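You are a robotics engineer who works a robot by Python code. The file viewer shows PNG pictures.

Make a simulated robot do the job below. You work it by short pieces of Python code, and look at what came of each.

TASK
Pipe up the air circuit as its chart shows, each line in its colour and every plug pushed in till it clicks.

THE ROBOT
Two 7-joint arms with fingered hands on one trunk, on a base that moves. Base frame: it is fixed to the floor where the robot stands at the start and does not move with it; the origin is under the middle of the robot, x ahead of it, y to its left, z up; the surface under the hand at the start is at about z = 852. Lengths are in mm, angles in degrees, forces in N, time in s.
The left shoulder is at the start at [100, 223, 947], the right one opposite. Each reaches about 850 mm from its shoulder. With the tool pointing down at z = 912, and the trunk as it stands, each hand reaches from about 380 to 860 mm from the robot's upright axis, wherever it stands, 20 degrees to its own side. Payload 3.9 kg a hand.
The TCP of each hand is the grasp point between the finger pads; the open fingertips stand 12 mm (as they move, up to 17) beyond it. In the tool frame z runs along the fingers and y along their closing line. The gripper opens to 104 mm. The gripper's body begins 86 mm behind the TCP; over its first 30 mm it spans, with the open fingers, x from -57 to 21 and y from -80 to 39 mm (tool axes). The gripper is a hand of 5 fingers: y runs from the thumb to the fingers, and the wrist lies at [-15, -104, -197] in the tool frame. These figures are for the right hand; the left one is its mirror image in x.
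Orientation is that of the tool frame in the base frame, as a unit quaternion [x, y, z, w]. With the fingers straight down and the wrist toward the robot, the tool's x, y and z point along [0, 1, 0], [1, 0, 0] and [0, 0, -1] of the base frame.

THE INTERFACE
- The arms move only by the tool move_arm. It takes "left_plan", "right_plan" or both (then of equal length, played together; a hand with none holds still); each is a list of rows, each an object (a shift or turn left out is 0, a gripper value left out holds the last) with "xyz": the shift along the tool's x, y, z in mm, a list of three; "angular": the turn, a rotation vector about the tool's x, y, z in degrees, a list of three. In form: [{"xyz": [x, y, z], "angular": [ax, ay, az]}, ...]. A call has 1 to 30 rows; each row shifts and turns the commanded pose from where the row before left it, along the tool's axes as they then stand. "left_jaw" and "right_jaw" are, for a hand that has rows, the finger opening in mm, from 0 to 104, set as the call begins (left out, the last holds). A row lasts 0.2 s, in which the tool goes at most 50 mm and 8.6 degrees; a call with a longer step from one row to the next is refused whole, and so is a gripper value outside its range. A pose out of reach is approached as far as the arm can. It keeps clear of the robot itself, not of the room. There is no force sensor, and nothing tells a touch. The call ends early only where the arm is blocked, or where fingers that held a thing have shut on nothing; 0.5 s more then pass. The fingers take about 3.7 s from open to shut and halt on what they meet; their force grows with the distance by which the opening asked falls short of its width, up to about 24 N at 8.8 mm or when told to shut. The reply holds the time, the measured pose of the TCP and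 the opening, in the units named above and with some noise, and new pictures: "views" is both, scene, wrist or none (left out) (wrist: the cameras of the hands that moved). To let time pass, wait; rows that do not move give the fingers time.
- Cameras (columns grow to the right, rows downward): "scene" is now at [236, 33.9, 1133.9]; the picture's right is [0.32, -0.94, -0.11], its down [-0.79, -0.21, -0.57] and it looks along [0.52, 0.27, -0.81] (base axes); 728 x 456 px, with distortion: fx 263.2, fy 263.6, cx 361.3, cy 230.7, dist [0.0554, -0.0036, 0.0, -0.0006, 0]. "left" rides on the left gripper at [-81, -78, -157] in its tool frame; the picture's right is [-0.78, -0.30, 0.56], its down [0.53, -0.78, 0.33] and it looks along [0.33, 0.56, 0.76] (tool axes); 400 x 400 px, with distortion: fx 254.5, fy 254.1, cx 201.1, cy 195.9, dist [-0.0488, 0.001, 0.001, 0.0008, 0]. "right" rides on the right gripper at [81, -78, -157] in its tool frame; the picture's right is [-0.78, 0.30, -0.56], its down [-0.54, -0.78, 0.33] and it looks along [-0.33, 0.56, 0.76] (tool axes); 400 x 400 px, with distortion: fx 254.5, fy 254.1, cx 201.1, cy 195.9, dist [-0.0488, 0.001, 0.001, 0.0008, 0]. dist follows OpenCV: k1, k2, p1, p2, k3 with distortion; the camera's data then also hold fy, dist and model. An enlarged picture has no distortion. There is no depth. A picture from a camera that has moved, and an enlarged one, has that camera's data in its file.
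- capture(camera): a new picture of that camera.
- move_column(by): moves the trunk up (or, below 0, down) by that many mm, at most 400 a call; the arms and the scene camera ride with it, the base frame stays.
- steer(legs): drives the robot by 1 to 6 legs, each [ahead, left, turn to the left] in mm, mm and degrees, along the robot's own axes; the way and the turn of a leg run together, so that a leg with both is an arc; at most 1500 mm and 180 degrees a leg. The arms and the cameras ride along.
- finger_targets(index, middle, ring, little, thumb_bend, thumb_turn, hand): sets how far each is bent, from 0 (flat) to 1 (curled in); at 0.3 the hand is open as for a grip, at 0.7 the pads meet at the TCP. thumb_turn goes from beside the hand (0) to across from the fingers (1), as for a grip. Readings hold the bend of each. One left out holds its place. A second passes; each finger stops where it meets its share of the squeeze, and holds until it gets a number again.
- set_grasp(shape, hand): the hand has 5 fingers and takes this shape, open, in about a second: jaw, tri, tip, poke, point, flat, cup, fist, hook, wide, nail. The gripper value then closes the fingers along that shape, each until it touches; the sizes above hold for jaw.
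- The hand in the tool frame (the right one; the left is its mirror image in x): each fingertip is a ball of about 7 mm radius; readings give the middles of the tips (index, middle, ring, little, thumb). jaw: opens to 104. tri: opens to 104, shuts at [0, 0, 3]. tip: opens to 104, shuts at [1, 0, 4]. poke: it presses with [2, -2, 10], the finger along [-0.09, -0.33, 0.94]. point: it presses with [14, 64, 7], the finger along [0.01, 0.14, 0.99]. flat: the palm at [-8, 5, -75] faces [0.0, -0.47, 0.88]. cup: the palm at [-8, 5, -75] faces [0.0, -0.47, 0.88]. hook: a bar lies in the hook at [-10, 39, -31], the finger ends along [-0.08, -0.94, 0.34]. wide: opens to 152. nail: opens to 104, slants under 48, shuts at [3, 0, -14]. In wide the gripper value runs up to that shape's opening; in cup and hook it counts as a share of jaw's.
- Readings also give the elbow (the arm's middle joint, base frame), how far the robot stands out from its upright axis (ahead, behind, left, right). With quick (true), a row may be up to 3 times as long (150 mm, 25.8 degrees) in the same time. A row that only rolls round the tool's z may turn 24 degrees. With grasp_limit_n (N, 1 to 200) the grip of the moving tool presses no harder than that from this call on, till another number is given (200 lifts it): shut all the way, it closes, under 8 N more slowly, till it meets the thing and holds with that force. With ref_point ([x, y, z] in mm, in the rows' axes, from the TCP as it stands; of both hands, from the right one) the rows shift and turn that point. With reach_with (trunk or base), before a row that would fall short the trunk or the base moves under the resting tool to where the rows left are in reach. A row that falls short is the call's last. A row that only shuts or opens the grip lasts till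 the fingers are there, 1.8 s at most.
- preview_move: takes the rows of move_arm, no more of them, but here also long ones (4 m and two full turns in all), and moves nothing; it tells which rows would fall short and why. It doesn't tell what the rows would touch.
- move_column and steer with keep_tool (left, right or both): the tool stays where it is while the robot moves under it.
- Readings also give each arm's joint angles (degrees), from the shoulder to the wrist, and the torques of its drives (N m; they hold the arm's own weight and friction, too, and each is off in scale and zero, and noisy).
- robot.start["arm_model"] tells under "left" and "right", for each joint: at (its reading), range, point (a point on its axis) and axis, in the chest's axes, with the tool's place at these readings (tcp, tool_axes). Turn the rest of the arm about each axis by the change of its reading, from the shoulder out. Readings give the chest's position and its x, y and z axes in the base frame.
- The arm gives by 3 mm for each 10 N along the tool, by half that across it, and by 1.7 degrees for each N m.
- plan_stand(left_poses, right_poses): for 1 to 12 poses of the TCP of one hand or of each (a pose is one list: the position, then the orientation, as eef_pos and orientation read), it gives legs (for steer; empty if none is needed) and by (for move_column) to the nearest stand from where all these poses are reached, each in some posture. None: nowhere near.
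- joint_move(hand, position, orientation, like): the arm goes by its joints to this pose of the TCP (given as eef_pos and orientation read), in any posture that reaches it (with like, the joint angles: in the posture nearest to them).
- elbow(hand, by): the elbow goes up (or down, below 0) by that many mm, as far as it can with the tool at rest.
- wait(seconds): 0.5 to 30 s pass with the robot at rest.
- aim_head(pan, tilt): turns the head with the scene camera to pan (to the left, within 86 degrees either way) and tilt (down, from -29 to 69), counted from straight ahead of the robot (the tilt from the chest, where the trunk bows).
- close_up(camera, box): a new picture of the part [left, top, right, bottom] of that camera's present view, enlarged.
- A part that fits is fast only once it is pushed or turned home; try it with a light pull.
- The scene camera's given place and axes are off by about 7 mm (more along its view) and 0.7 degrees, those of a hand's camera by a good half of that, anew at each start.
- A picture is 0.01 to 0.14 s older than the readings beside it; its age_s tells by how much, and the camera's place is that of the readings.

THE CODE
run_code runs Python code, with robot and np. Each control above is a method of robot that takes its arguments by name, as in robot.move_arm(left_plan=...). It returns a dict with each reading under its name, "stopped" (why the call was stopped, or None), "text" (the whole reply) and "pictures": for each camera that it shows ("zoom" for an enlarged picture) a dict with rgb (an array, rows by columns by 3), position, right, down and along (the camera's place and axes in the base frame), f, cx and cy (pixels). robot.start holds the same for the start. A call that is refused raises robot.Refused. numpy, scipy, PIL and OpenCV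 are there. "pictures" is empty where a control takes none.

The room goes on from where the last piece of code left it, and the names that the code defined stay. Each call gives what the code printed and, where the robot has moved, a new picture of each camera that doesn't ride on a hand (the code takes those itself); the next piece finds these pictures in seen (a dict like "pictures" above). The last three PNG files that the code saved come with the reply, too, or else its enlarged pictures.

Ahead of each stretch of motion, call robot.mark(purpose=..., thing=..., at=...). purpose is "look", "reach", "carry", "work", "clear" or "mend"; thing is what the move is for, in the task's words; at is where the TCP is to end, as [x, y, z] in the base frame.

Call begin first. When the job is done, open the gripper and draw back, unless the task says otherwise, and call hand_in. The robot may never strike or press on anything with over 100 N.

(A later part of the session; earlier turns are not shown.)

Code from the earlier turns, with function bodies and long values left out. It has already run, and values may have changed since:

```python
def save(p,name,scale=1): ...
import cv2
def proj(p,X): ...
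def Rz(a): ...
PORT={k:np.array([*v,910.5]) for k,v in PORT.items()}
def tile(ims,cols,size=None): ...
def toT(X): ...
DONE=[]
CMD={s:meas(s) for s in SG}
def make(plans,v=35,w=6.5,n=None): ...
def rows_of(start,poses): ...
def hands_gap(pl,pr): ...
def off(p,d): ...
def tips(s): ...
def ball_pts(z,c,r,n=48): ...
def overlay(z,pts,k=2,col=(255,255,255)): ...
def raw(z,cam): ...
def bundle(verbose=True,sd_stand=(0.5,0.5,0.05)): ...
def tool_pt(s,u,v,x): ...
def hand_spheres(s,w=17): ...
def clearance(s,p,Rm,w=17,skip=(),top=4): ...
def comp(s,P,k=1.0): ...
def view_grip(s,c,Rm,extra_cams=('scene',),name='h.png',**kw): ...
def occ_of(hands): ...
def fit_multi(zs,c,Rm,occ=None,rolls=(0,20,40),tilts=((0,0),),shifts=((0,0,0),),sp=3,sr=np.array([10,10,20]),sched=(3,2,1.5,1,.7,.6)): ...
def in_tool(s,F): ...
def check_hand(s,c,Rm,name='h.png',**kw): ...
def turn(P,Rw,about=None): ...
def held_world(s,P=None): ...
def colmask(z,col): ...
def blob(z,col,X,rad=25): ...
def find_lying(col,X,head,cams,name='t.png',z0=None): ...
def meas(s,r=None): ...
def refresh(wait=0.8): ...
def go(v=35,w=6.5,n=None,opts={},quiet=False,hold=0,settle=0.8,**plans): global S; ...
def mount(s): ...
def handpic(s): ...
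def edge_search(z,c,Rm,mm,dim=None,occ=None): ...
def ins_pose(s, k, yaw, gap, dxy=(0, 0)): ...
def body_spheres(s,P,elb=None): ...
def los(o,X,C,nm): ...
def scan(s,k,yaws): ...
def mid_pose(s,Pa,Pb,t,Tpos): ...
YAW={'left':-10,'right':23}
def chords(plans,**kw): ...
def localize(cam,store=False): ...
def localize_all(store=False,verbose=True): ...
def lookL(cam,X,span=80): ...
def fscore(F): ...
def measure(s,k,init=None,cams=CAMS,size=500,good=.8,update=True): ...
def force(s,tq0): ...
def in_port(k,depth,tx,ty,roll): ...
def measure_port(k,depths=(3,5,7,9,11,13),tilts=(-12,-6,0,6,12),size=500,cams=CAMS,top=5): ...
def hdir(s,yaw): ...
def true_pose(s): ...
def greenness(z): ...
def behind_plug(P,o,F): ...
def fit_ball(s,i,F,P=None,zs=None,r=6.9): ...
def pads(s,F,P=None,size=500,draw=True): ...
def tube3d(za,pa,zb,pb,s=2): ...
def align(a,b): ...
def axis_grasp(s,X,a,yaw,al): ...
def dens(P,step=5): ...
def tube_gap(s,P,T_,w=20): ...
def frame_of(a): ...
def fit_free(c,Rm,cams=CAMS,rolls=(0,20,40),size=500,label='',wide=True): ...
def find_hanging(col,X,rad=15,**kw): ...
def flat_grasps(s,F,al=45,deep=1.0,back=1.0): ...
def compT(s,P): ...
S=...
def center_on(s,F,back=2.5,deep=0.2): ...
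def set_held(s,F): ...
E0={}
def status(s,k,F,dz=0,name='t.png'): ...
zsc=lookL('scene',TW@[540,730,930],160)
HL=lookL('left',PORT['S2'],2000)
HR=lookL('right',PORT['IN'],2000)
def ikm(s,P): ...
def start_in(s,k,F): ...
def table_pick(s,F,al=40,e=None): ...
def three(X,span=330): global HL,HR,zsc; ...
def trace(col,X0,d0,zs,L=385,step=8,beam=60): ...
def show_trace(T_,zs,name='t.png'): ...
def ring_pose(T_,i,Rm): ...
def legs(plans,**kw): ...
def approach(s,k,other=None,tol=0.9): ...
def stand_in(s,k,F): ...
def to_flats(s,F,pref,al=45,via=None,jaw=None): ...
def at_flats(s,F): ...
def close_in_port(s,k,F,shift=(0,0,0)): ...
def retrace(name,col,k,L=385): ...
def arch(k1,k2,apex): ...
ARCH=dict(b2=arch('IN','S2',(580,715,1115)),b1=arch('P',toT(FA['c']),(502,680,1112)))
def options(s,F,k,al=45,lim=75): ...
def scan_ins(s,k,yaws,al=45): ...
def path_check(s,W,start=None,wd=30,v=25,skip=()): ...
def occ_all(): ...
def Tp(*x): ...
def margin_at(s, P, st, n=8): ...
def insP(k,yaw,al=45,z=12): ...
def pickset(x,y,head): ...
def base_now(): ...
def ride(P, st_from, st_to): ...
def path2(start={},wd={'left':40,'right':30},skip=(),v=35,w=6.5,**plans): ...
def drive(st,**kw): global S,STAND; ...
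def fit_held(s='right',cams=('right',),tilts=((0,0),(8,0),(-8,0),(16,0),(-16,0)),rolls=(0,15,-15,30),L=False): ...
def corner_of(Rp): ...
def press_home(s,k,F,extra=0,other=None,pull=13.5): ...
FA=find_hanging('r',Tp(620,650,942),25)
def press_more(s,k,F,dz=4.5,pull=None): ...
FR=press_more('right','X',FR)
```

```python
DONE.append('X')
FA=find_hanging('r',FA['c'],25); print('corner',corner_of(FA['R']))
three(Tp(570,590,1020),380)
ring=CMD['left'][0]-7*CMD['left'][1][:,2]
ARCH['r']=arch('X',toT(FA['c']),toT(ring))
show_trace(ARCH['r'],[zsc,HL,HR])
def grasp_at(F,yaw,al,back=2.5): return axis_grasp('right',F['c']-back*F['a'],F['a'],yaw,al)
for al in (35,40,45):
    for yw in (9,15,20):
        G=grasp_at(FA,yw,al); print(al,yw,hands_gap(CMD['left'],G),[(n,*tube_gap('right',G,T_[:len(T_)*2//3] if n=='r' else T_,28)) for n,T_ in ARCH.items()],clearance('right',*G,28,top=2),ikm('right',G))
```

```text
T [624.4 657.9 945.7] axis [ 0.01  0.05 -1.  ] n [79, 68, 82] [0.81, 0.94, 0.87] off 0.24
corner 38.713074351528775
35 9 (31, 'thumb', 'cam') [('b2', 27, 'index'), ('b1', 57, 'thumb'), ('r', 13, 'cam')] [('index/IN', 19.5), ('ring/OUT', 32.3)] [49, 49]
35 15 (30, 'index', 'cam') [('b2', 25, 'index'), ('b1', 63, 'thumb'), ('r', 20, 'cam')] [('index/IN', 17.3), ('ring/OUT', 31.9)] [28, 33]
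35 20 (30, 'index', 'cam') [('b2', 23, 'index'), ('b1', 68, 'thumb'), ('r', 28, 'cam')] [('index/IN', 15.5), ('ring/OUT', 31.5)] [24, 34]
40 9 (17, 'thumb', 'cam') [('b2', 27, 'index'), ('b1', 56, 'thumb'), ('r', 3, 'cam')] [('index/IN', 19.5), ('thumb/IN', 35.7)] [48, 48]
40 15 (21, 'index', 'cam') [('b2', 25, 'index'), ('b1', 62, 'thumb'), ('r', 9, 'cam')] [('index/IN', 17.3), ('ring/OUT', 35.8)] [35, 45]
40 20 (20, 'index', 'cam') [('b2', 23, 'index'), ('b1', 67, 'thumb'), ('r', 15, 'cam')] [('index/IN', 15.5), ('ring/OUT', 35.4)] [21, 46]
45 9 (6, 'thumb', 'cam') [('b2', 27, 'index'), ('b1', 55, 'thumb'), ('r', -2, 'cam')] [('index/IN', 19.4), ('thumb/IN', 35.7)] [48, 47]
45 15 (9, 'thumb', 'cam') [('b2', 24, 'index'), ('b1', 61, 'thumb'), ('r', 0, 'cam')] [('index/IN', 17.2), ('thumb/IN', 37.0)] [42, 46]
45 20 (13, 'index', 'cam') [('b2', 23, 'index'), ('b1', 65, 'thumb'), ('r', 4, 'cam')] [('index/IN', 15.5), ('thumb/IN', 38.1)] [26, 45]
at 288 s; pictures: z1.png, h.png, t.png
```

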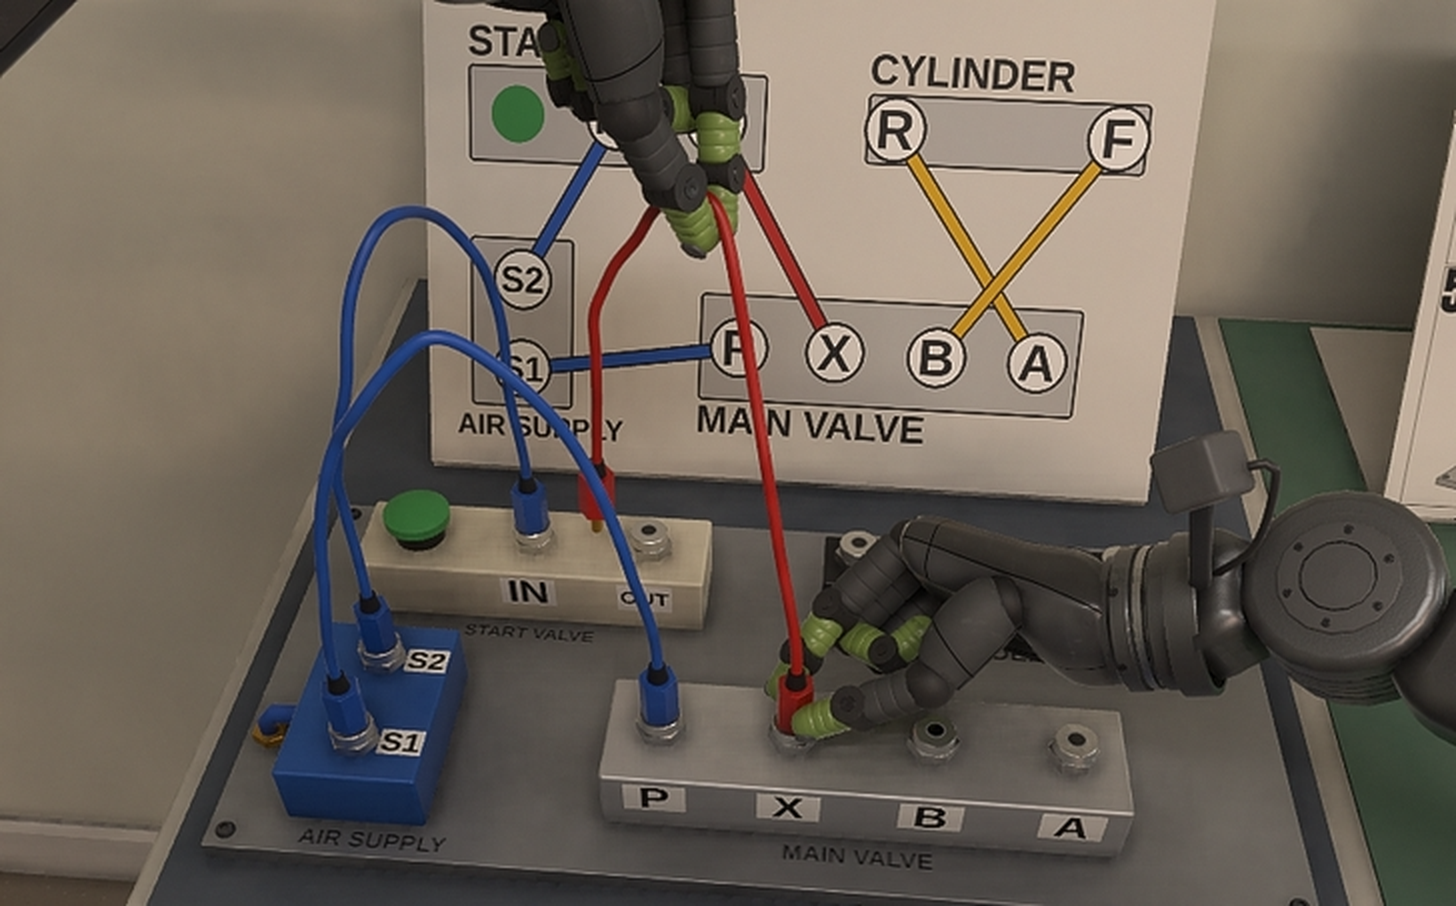

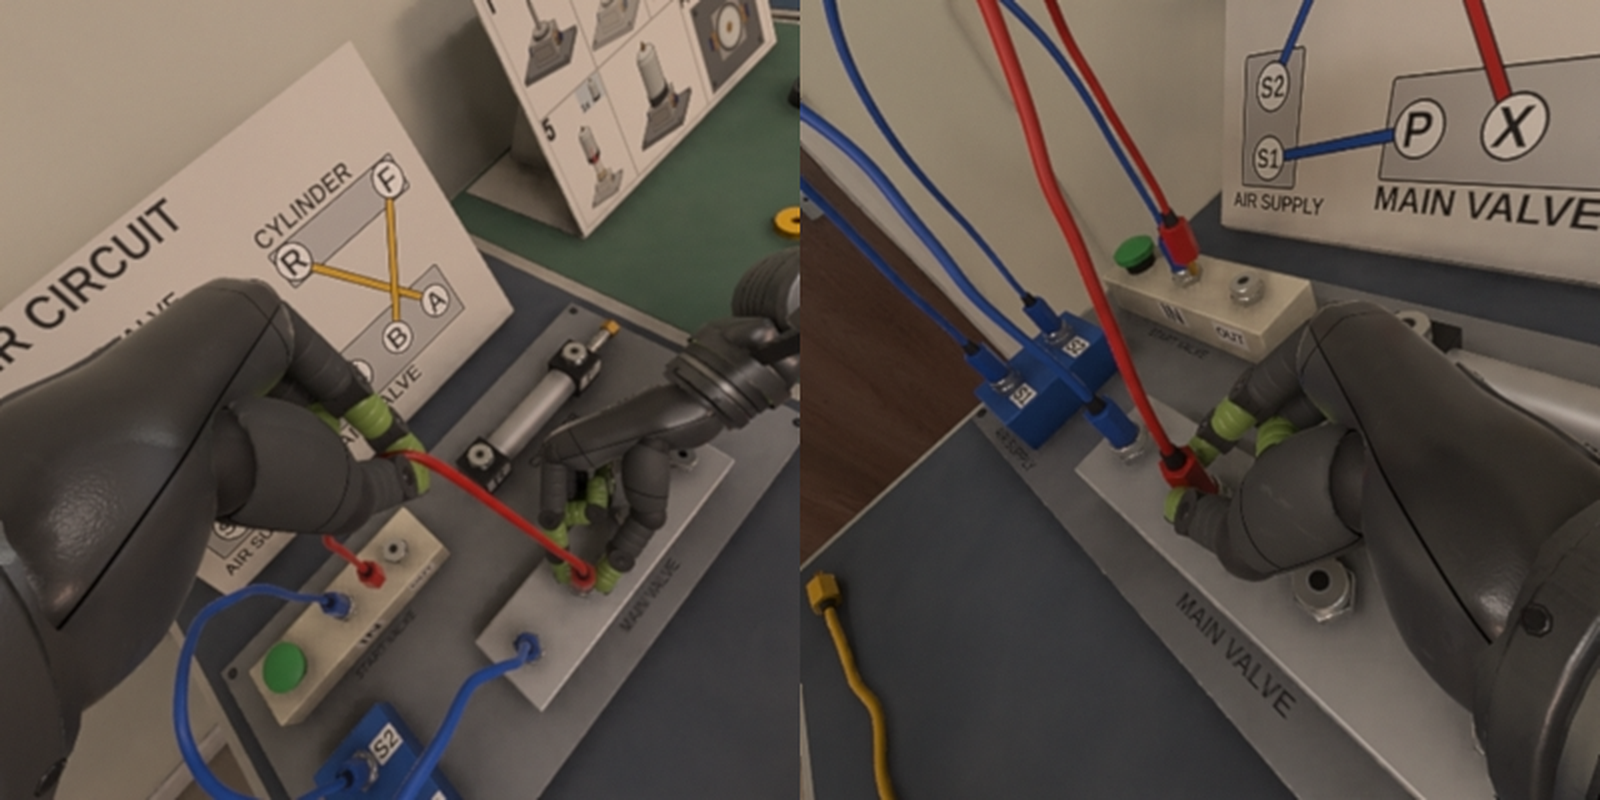

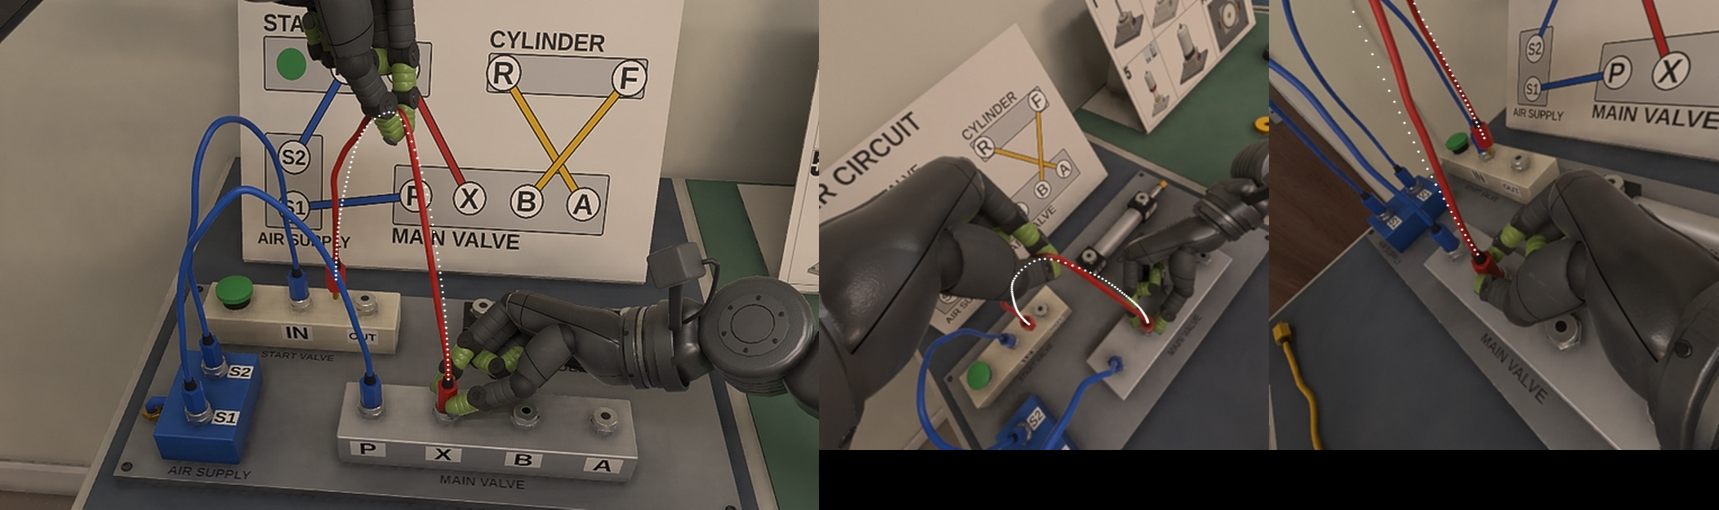

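```python
def path1(s,W,start=None,wd=30,v=28,skip=(),cut={}):
    old=CMD[s]
    if start is not None: CMD[s]=start
    M=make({s:W},v=v)[s]; CMD[s]=old; print(robot.preview_move(**{s+'_plan':rows_of(old,M)})['text'].split('fingertips')[0][:400])
    for i,Q in enumerate(M):
        tg=[(n,*tube_gap(s,Q,T_[:int(len(T_)*cut.get(n,1))],wd)) for n,T_ in ARCH.items()]
        print(i,toT(Q[0]).round(),clearance(s,*Q,wd,skip,top=2),[t for t in tg if t[1]<25],hands_gap(CMD['left'],Q)[0])
P0=off(CMD['right'],(0.5,0.5,-2.5)); YAW['right']=15.
G=grasp_at(FA,15,37); G=(G[0]-E0['right'],G[1]); print(E0['right'])
W=[off(P0,26*hdir('right',27)+[0,0,10]),mid_pose('right',P0,G,.2,(565,525,952)),mid_pose('right',P0,G,.5,(612,560,955)),off(G,40*hdir('right',15)),G]
path1('right',W,P0,cut=dict(r=.66))
```

```text
[ 2.97 -1.06  0.01]
every row is in reach
right 
0 [522. 543. 923.] [('index/X', 5.3), ('little/main', 7.0)] [('r', 19, 'index')] 154
1 [535. 529. 933.] [('thumb/X', 17.6), ('index/X', 18.1)] [] 153
2 [557. 526. 949.] [('thumb/X', 21.5), ('little/cyl', 34.2)] [] 142
3 [582. 531. 954.] [('thumb/X', 32.5), ('little/cyl', 36.3)] [] 138
4 [603. 549. 955.] [('little/R', 34.2), ('ring/R', 34.5)] [] 130
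5 [618. 572. 954.] [('little/R', 26.7), ('ring/R', 34.0)] [] 107
6 [629. 597. 952.] [('little/R', 25.3), ('ring/R', 35.8)] [] 79
7 [633. 624. 951.] [('index/OUT', 33.8), ('little/R', 36.0)] [] 50
8 [627. 645. 951.] [('index/IN', 25.8), ('index/OUT', 34.6)] [('r', 24, 'cam')] 33
9 [622. 656. 951.] [('index/IN', 15.8), ('ring/OUT', 33.0)] [('b2', 23, 'index'), ('r', 14, 'cam')] 27
at 288 s; pictures: scene
```

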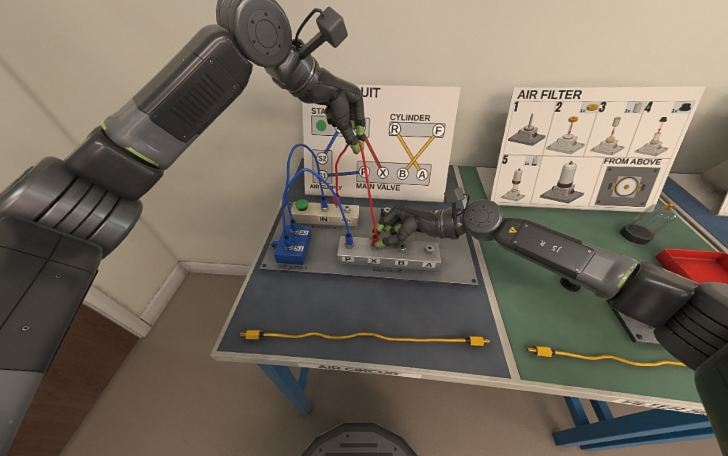

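```python
G=off(G,(0.5,0,-1)); W[-1]=G
robot.mark(purpose='clear',thing='plug in X',at=W[0][0].round().tolist())
go(right=[P0],n=1,hold=2,opts=dict(right_jaw=30),settle=0,quiet=True)
robot.mark(purpose='reach',thing='red line, plug for OUT',at=G[0].round().tolist())
go(right=W,v=28)
FA=at_flats('right',FA); FX=measure_port('X',depths=(7,9,11,13),tilts=(0,),cams=['scene','left'],top=2); save(tile(FA['ims']+FX['ims'],3),'t.png')
```

```text
right at [581.3 693.1 950.9] err [ 1.1 -0.4  1.2] (reply [1.8 1.2 0.7] ) rot [ 0.5 -0.1  0.1] w 31.7 q [  75   25  -85   72  -78   21 -142] elb [ 347  260 1085]
 T [623.6 658.4 943.7] axis [ 0.03  0.07 -1.  ] n [50, 68, 72] [0.75, 0.94, 0.86] off 0.36
    index y 23.5 toward-hand -1.3 toward-tip -3.5 | angle from corner (+ toward hand) 21 52 0.15
    thumb y -22.8 toward-hand -1.1 toward-tip -5.7 | angle from corner (+ toward hand) -27 90 0.23
    corner angle -24.0
X tip-port [ -0.32  -0.39 -11.8 ] tilt [-2.6 -2.3] corner heading(T) 6.5 n [67, 67] [0.89, 0.78]
at 292 s; pictures: scene, t.png
```

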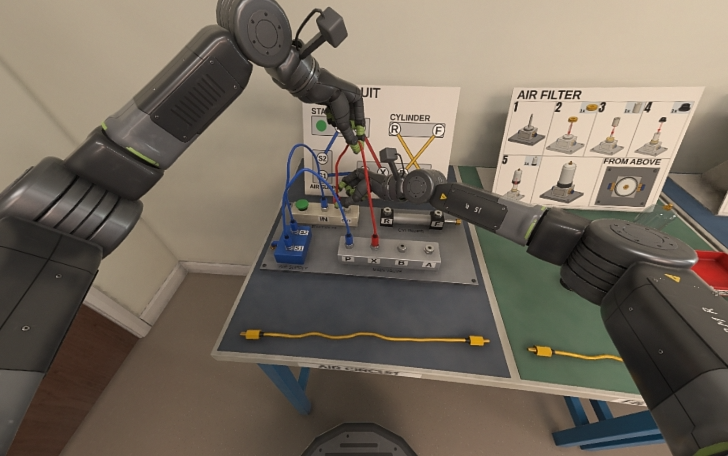

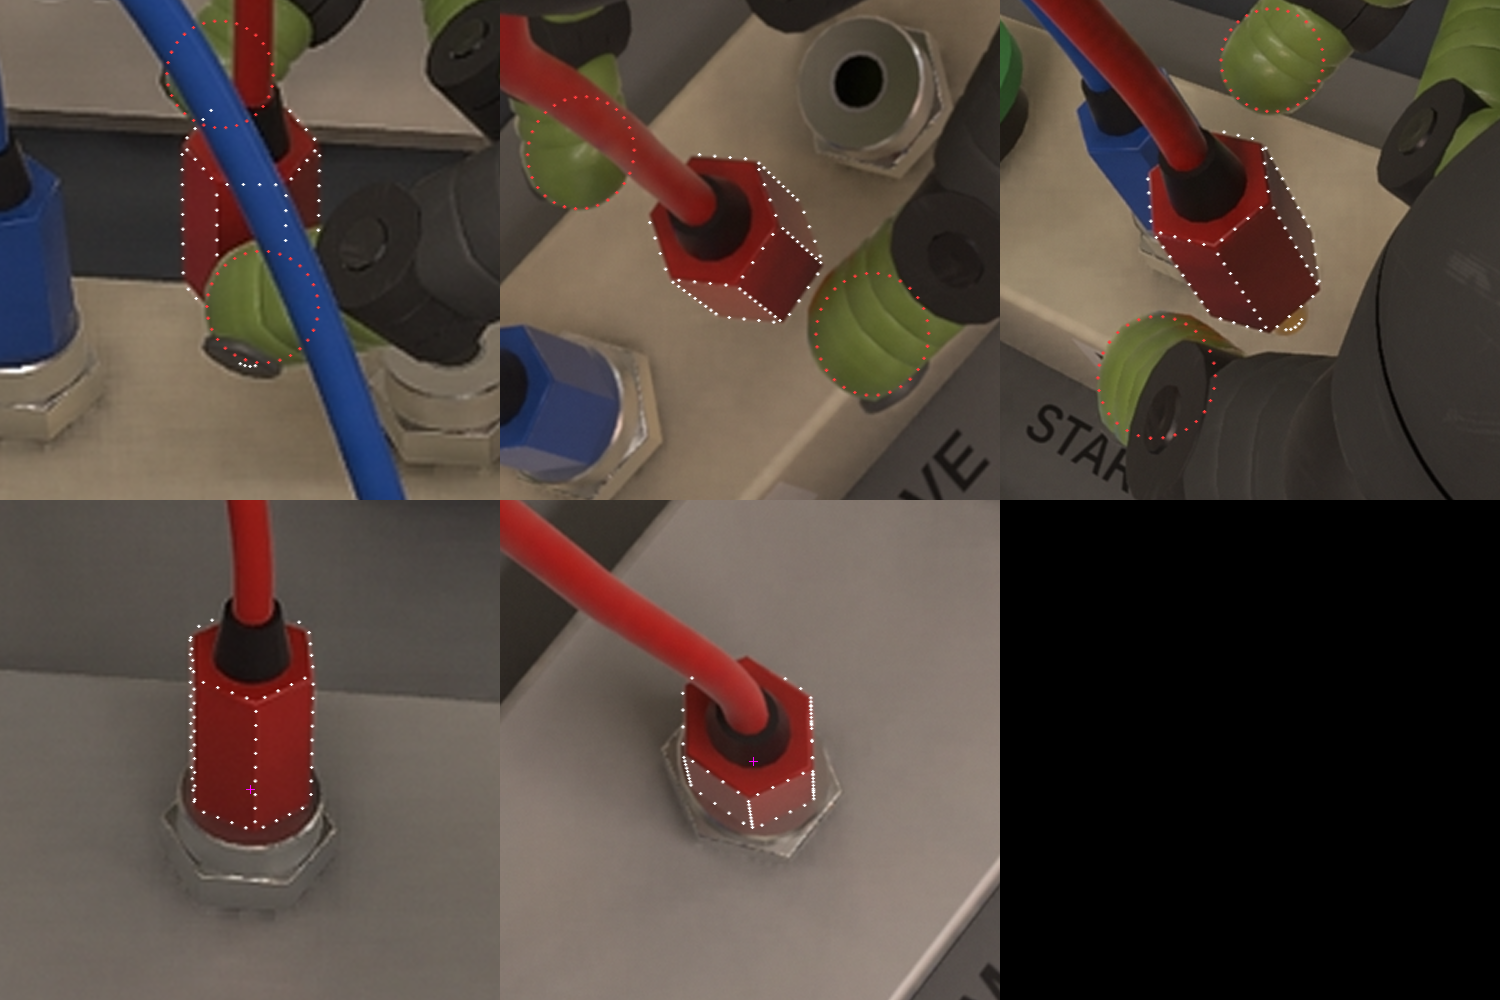

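```python
def avg_look(cam,X,span,n=6):
    zs=[lookL(cam,X,span) for i in range(n)]; z=zs[0]; z['rgb']=np.mean([q['rgb'] for q in zs],0).round().astype(np.uint8); return z
def port_view(cam,k,size=500,half=22,marks=(13,)):
    z=avg_look(cam,PORT[k]+[0,0,12],60); ppm=z['f']/((PORT[k]-z['position'])@z['along']); cc=proj(z,PORT[k]+[0,0,10])[0]; sc_=size/(2*half*ppm)
    M=np.array([[sc_,0,size/2-sc_*cc[0]],[0,sc_,size/2-sc_*cc[1]]]); im=cv2.warpAffine(z['rgb'],M,(size,size),flags=cv2.INTER_CUBIC)
    im=np.clip(255*(im/255.)**.7,0,255).astype(np.uint8); t=np.linspace(0,2*np.pi,25)
    for zz,r in ((0,9),(24,8.66)):
        for q in proj(z,PORT[k]+np.c_[r*np.cos(t),r*np.sin(t),zz+0*t]): cv2.circle(im,tuple(np.round(((q-cc)*sc_+size/2)*8).astype(int).tolist()),8,(255,255,0),-1,cv2.LINE_AA,3)
    cv2.putText(im,k,(5,25),0,0.9,(255,255,255),2); return im
save(tile([port_view('scene',k) for k in ('S1','P','X','IN')],4),'t.png')
for k in ('P','X','S1','IN'):
    for i in range(2): measure_port(k,depths=(10,11,12,13,14),tilts=(-3,0,3),cams=['scene','left'],top=4)
```

```text
P tip-port [  0.77   0.07 -14.05] tilt [ 2.4 -0.3] corner heading(T) 26.6 n [68, 59] [0.84, 0.9]
P tip-port [  0.97   0.18 -14.15] tilt [ 2.6 -0.2] corner heading(T) 27.1 n [68, 49] [0.83, 0.94]
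X tip-port [ -0.04  -0.63 -12.17] tilt [-2.3 -2.6] corner heading(T) 5.9 n [68, 67] [0.89, 0.77]
X tip-port [ -0.09  -0.55 -12.16] tilt [-2.4 -2.5] corner heading(T) 6.1 n [67, 67] [0.89, 0.78]
S1 tip-port [ -1.01  -0.46 -14.4 ] tilt [-2.  -0.8] corner heading(T) 16.9 n [67] [0.74]
S1 tip-port [ -1.    -0.53 -14.37] tilt [-1.9 -0.9] corner heading(T) 16.7 n [67] [0.74]
IN tip-port [ -1.9   -1.05 -13.62] tilt [-2.9 -1.6] corner heading(T) 51.3 n [68, 67] [0.82, 0.83]
IN tip-port [ -1.69  -1.   -13.88] tilt [-2.8 -1.6] corner heading(T) 51.5 n [68, 67] [0.82, 0.83]
at 292 s; pictures: t.png
```

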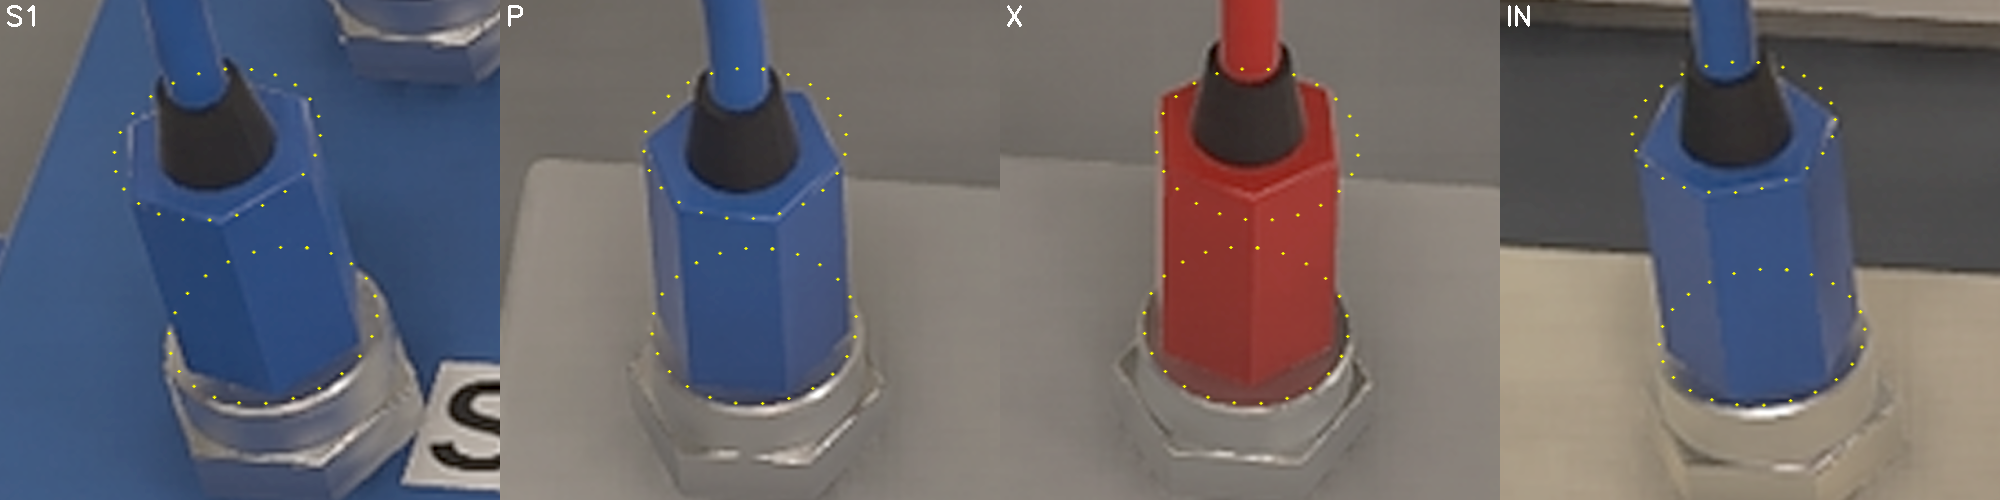

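```python
G2=center_on('right',FA,back=2.5,deep=0); print(toT(G2[0]-CMD['right'][0]))
go(right=[G2],n=1,hold=0,settle=0,quiet=True)
go(right=[CMD['right']],n=1,opts=dict(right_jaw=0,grasp_limit_n=12),settle=0.2)
localize_all(verbose=False)
FB=fit_free(FA['c'],FA['R'],rolls=(0,10,-10)); pads('right',FB); print(FB['va']); set_held('right',FB); ims=FB['ims']
m=np.mean([(b-FB['c'])@FB['hh'] for b in FB['balls']])
if abs(m)<2.3 and fscore(FB)>.7:
    YAW['right']=17.; I=ins_pose('right','OUT',17,4)
    robot.mark(purpose='carry',thing='red plug to OUT',at=I[0].round().tolist())
    go(right=[mid_pose('right',CMD['right'],I,.7,toT(I[0])+[-3,5,4]),I],n=5,opts=dict(grasp_limit_n=22),settle=0.1)
    localize_all(verbose=False); FR=measure('right','OUT')
    FR=approach('right','OUT',(5,2,-20)); pads('right',FR); print(FR['ok']); save(tile(ims+FR['ims'],3),'t.png')
    measure_port('X',depths=(10,11,12,13,14),tilts=(-3,0,3),cams=['scene','left'],top=4)
```

```text
[ 0.04 -1.1  -2.19]
right at [581.1 692.5 948.9] err [0.8 0.  1.4] (reply [1.9 0.2 1.7] ) rot [ 0.4 -0.1  0. ] w 10.3 q [  76   25  -87   72  -76   20 -143] elb [ 347  256 1088]
 T [623.6 657.3 944.9] axis [ 0.02  0.07 -1.  ] n [51, 44, 38] [0.87, 0.96, 0.49] off 0.17
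    index y 10.9 toward-hand -0.3 toward-tip -4.3 | angle from corner (+ toward hand) -30 12 0.03
    thumb y -13.8 toward-hand 0.3 toward-tip -3.9 | angle from corner (+ toward hand) 29 68 0.19
28.203275998196048
right at [599.2 671.9 942.5] err [ 1.4 -0.3  2.1] (reply [3.2 0.7 1.7] ) rot [ 0.3  0.1 -0.1] w 8.0 q [  76   24  -82   65  -71   30 -153] elb [ 350  264 1087]
right OUT tip-port [-0.98 -1.09  5.39] tilt [-1.3 -0.9] | held [0.  0.7 2.4] al 37.2 skew -0.5 roll -27.5 | n [51, 27, 40] [0.85, 0.74, 0.91] off 0.25
right OUT tip-port [1.26 0.92 0.92] tilt [ 1. -0.] | held [-0.6  1.8  3.6] al 36.8 skew 0.4 roll -28.7 | n [50, 9, 39] [0.87, 0.84, 0.96] off 0.18
right OUT tip-port [ 0.72 -0.04  1.48] tilt [ 0.7 -0. ] | held [-0.5  2.3  3. ] al 36.9 skew 0.1 roll -28.9 | n [51, 11, 38] [0.87, 0.85, 0.91] off 0.22
    index y 10.7 toward-hand -0.4 toward-tip -3.7 | angle from corner (+ toward hand) -31 12 0.04
    thumb y -13.1 toward-hand 0.4 toward-tip -3.4 | angle from corner (+ toward hand) 31 69 0.14
True
X tip-port [ -2.57  -0.61 -13.44] tilt [-4.9 -1.1] corner heading(T) 4.2 n [68, 67] [0.87, 0.69]
at 318 s; pictures: scene, t.png
```

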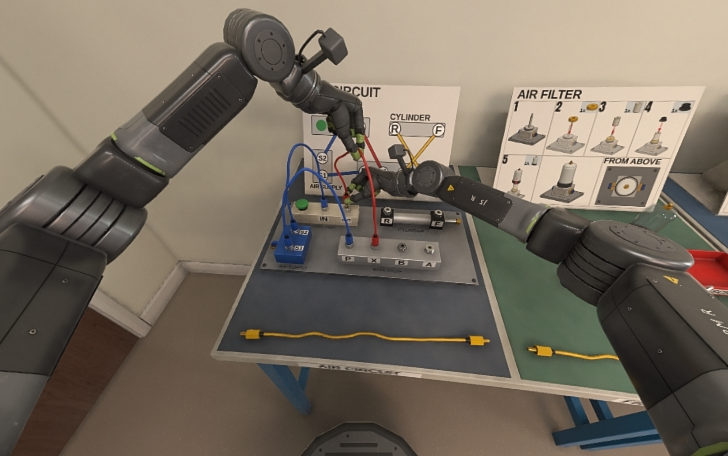

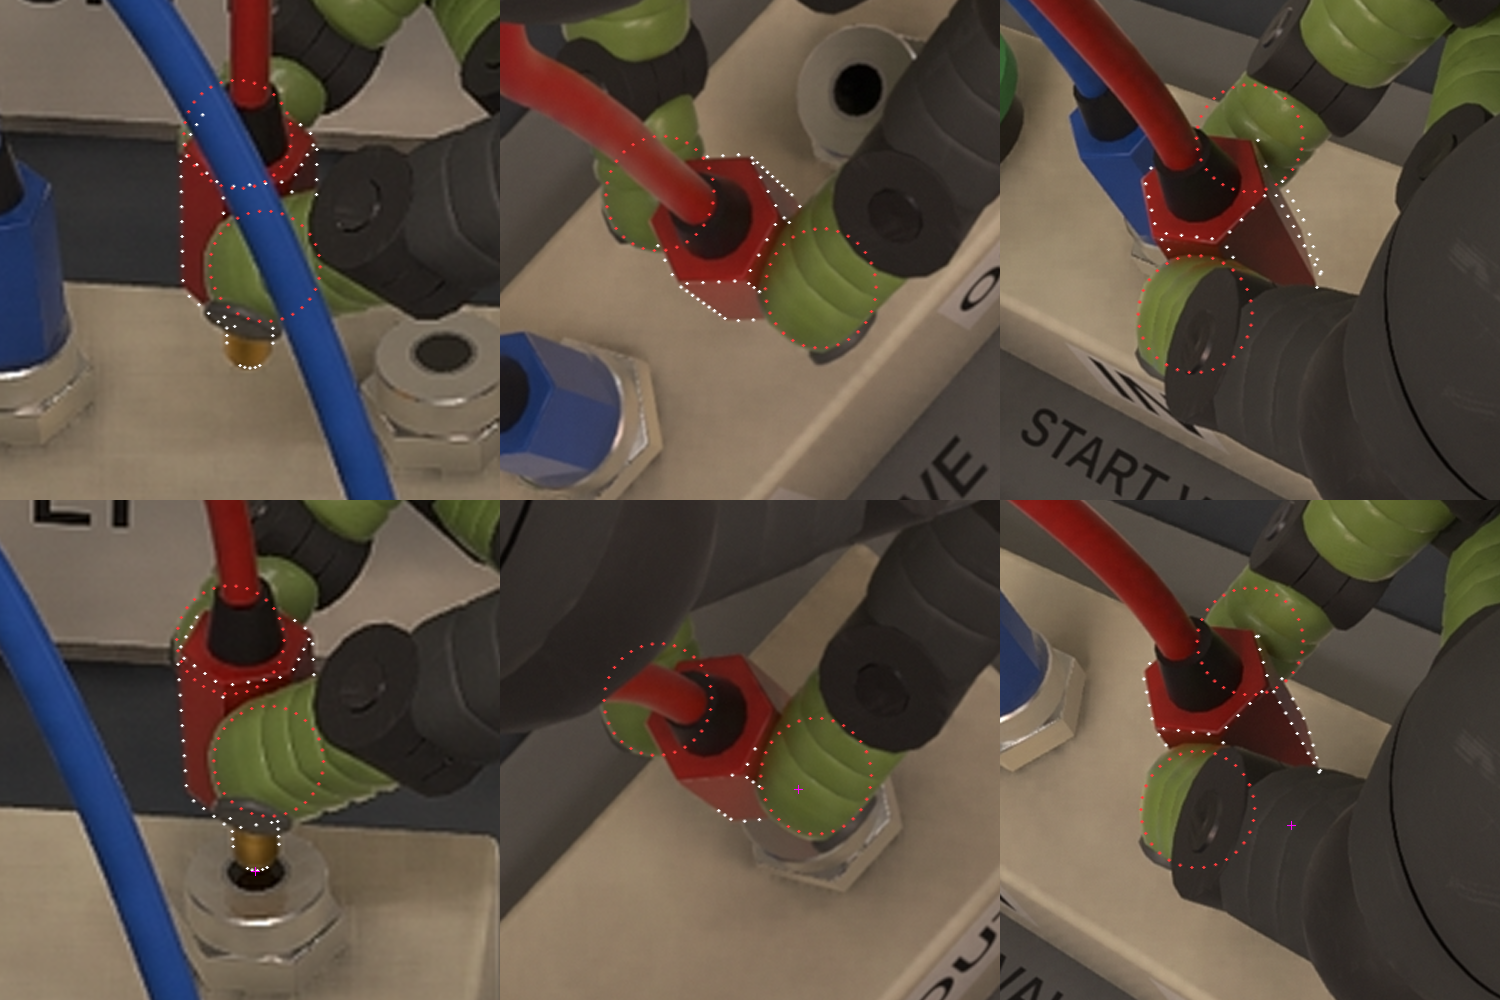

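```python
FR=start_in('right','OUT',FR)
if FR['d'][2]<-2.5 and np.abs(FR['d'][:2]).max()<1.4:
    FR=press_home('right','OUT',FR,-1.5,other=off(CMD['left'],(0,0,-4))); print(FR['ok'])
save(tile([port_view('scene',k) for k in ('P','X','IN','OUT')],4),'z1.png')
```

```text
right at [599.5 670.9 933.7] err [ 2.9 -1.2  4. ] (reply [3.6 1.2 3.3] ) rot [ 0.3 -0.1 -0. ] w 8.4 q [  74   24  -81   65  -71   28 -156] elb [ 347  263 1076]
right OUT tip-port [-0.32 -0.35 -4.46] tilt [-0.9 -0.1] | held [0.6 2.4 1.8] al 37.4 skew -1.4 roll 28.0 | n [45, 19, 40] [0.82, 0.87, 0.89] off 0.23
    index y 11.2 toward-hand 0.0 toward-tip -3.3 | angle from corner (+ toward hand) 28 11 0.06
    thumb y -12.9 toward-hand -0.0 toward-tip -3.0 | angle from corner (+ toward hand) -28 70 0.18
    force [-0.6  0.2 -2.9] give [ 0.2 -0.9  1.4] w 8.4
right OUT tip-port [  0.56  -0.06 -14.68] tilt [ 0.1 -0.3] | held [ 7.9  2.9 -3.9] al 36.9 skew -0.5 roll 26.7 | n [39, 37, 41] [0.82, 0.87, 0.9] off 0.25
    index y 10.4 toward-hand 0.9 toward-tip -2.8 | angle from corner (+ toward hand) 32 0 0
    thumb y -13.0 toward-hand -0.7 toward-tip -2.3 | angle from corner (+ toward hand) -30 68 0.24
    force [ -0.1   2.6 -14.2] give [ 1.5 -1.2  9.5] w 8.6
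right OUT tip-port [  0.16   0.22 -13.46] tilt [0.8 0.1] | held [-1.6  2.2  3.8] al 37.0 skew 0.3 roll 27.0 | n [39, 39, 36] [0.86, 0.86, 0.91] off 0.24
    index y 10.7 toward-hand -0.2 toward-tip -4.2 | angle from corner (+ toward hand) 26 13 0.06
    thumb y -13.3 toward-hand 0.1 toward-tip -2.9 | angle from corner (+ toward hand) -27 71 0.2
    force [-1.4  0.5 -0.6] give [ 0.4  0.3 -1.2] w 8.5
True
at 323 s; pictures: scene, t.png, z1.png
```

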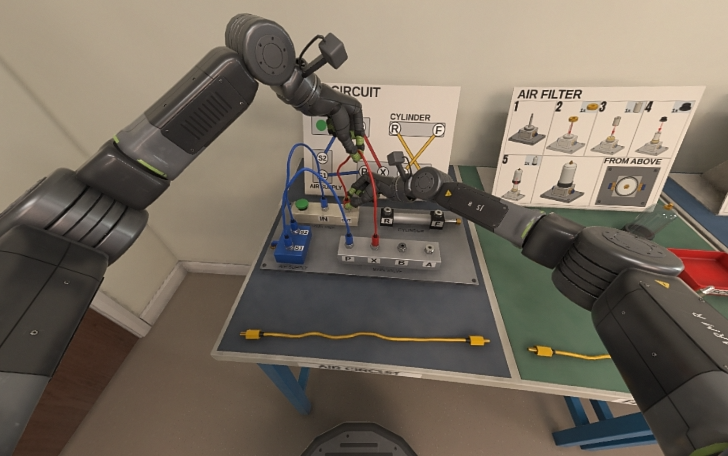

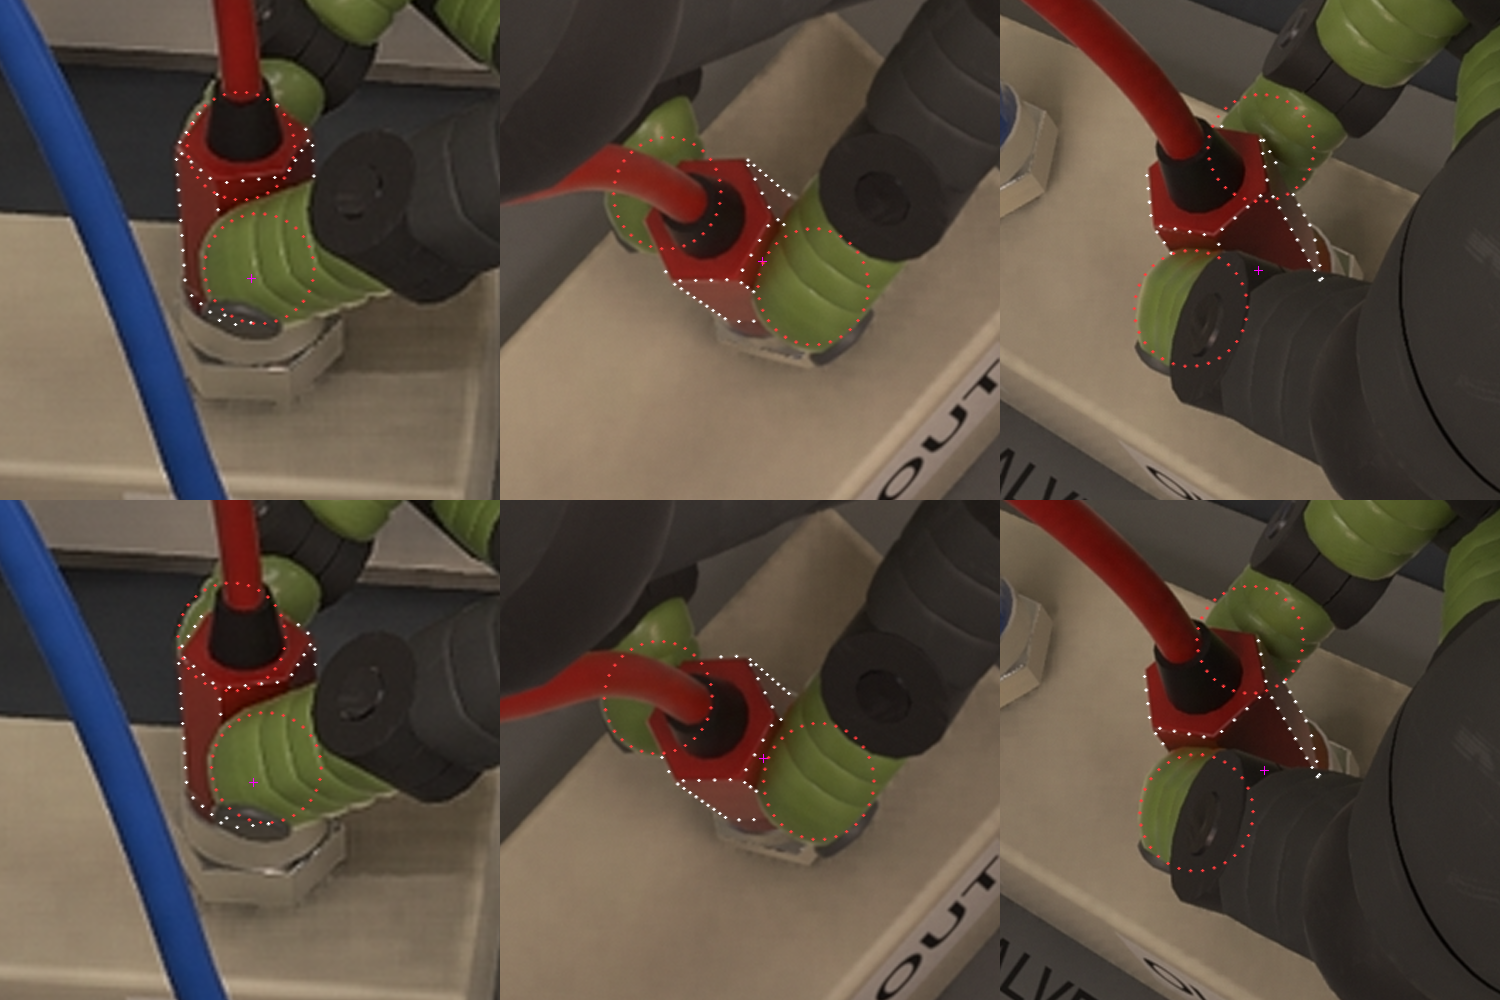

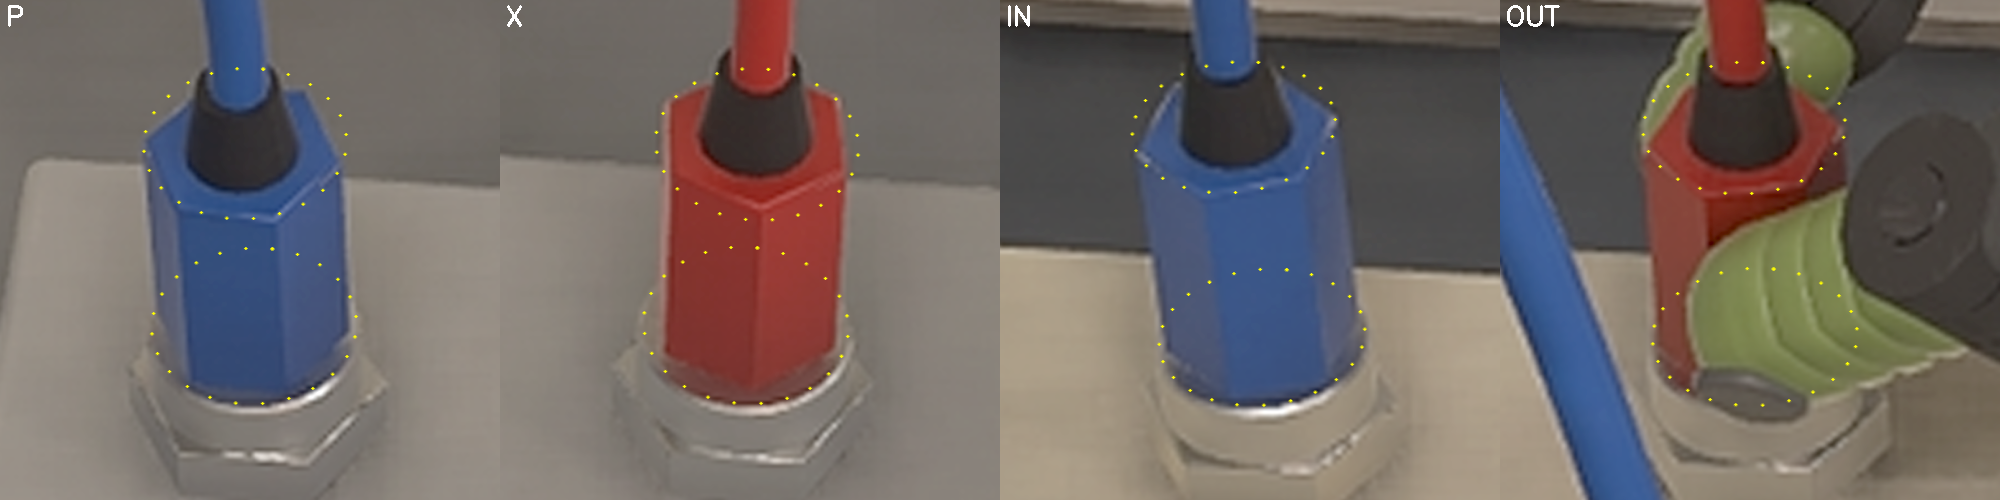

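```python
go(right=[off(CMD['right'],(0,0,4.5))],n=2,settle=0.1,quiet=True)
FR=status('right','OUT',FR,0)
```

```text
right OUT tip-port [  0.63   0.12 -13.71] tilt [3.1 0.5] | held [-5.5  1.6  6.6] al 36.5 skew 2.5 roll -28.2 | n [35, 38, 35] [0.82, 0.84, 0.96] off 0.17
    index y 10.9 toward-hand -0.8 toward-tip -4.4 | angle from corner (+ toward hand) -32 18 0.14
    thumb y -13.3 toward-hand 0.9 toward-tip -3.6 | angle from corner (+ toward hand) 32 68 0.18
    force [ 1.2 -0.2  7.2] give [-0.7  0.1 -3.7] w 8.1
at 323 s; pictures: scene, t.png
```

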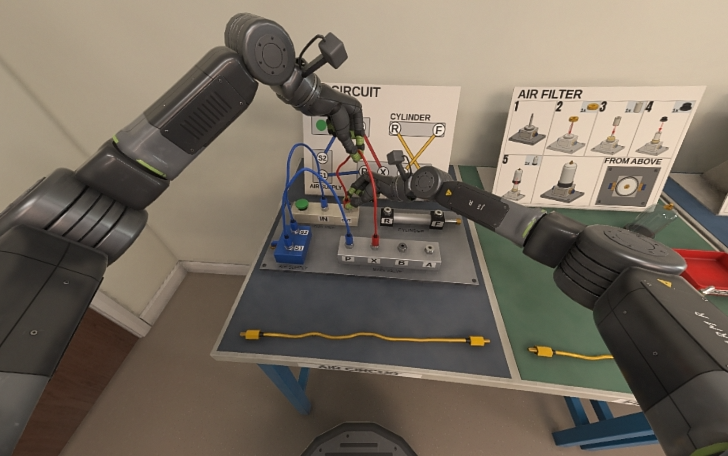

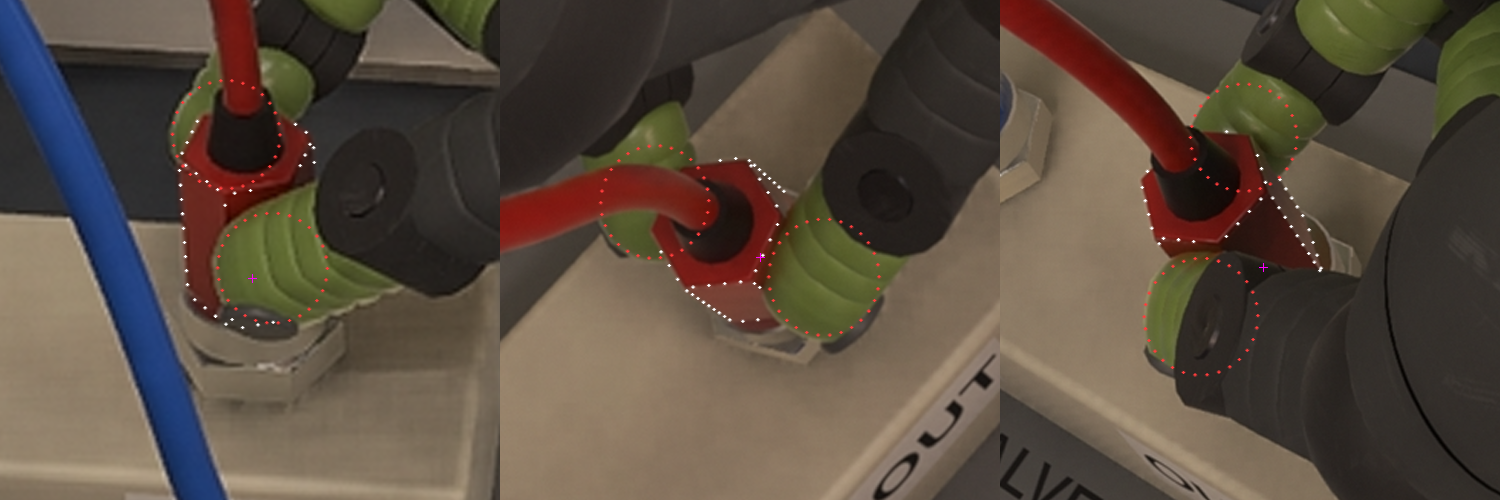

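```python
DONE.append('OUT')
ring=CMD['left'][0]-7*CMD['left'][1][:,2]; ARCH['r']=arch('X','OUT',toT(ring))
P0=off(CMD['right'],(0,0,-5.5))
FX=dict(c=PORT['X']+[0,0,12.5],a=np.array([0,0,-1.]),R=align(FX['a'],np.array([0,0,-1.]))@FX['R'])
G=grasp_at(FX,29,42,back=3); G=(G[0]-[2.6,-1.5,1.3],G[1])
W=[off(P0,26*hdir('right',17)+[-3,0,12]),mid_pose('right',P0,G,.2,(622,570,950)),mid_pose('right',P0,G,.6,(575,528,948)),off(G,32*hdir('right',29)+[3,0,8]),G]
path1('right',W,P0)
```

```text
every row is in reach
right 
0 [641. 625. 927.] [('index/OUT', 5.7), ('thumb/OUT', 6.0)] [('r', 19, 'index')] 43
1 [642. 606. 936.] [('index/OUT', 11.2), ('little/R', 18.9)] [('r', 23, 'index')] 60
2 [633. 585. 946.] [('little/R', 23.8), ('index/OUT', 25.7)] [] 84
3 [618. 564. 950.] [('little/R', 29.5), ('ring/R', 33.5)] [] 104
4 [601. 544. 950.] [('ring/R', 35.2), ('index/R', 36.8)] [] 111
5 [580. 529. 948.] [('thumb/X', 31.7), ('ring/R', 39.5)] [] 117
6 [556. 526. 942.] [('thumb/X', 21.5), ('thumb/B', 29.1)] [] 120
7 [533. 528. 932.] [('index/X', 15.9), ('thumb/X', 20.0)] [] 126
8 [522. 545. 927.] [('index/X', 4.5), ('thumb/X', 6.8)] [('r', 16, 'index')] 121
9 [519. 554. 926.] [('index/X', 1.7), ('thumb/X', 5.2)] [('r', 17, 'index')] 117
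at 323 s; pictures: scene
```

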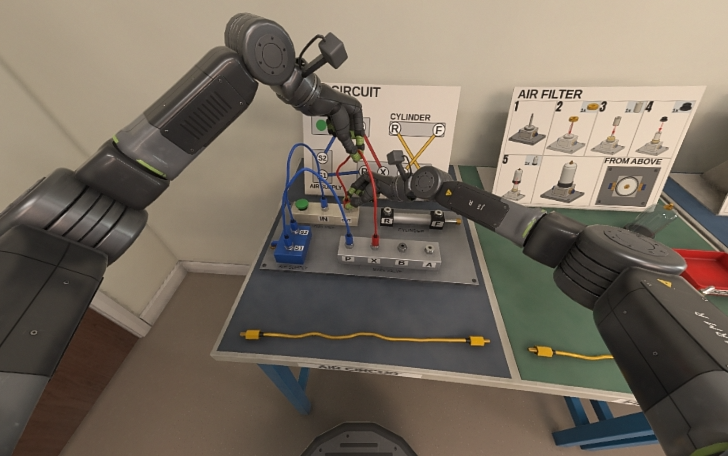

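```python
robot.mark(purpose='clear',thing='plug in OUT',at=W[0][0].round().tolist())
go(right=[P0],n=1,hold=2,opts=dict(right_jaw=30),settle=0,quiet=True)
robot.mark(purpose='reach',thing='red plug in X',at=G[0].round().tolist())
go(right=W,v=28)
FX=at_flats('right',FX); print(toT(FX['tip']-PORT['X']))
save(tile([port_view('scene',k) for k in ('P','X','IN','OUT')],4),'z1.png')
```

```text
right at [484.5 585.6 929.1] err [ 2.  -0.4  3.4] (reply [ 1.9 -0.5  1.3] ) rot [ 0.7 -0.   0. ] w 33.3 q [  70   45  -81   94  -73   32 -158] elb [ 298  154 1084]
 T [519.7 555.5 921.7] axis [-0.01 -0.03 -1.  ] n [59, 67, 67] [0.78, 0.72, 0.82] off 0.32
    index y 22.6 toward-hand -0.4 toward-tip -4.8 | angle from corner (+ toward hand) -25 86 0.17
    thumb y -23.8 toward-hand -0.0 toward-tip -3.3 | angle from corner (+ toward hand) 24 87 0.21
    corner angle 23.8
[ -0.1   -0.9  -11.93]
at 327 s; pictures: scene, t.png, z1.png
```

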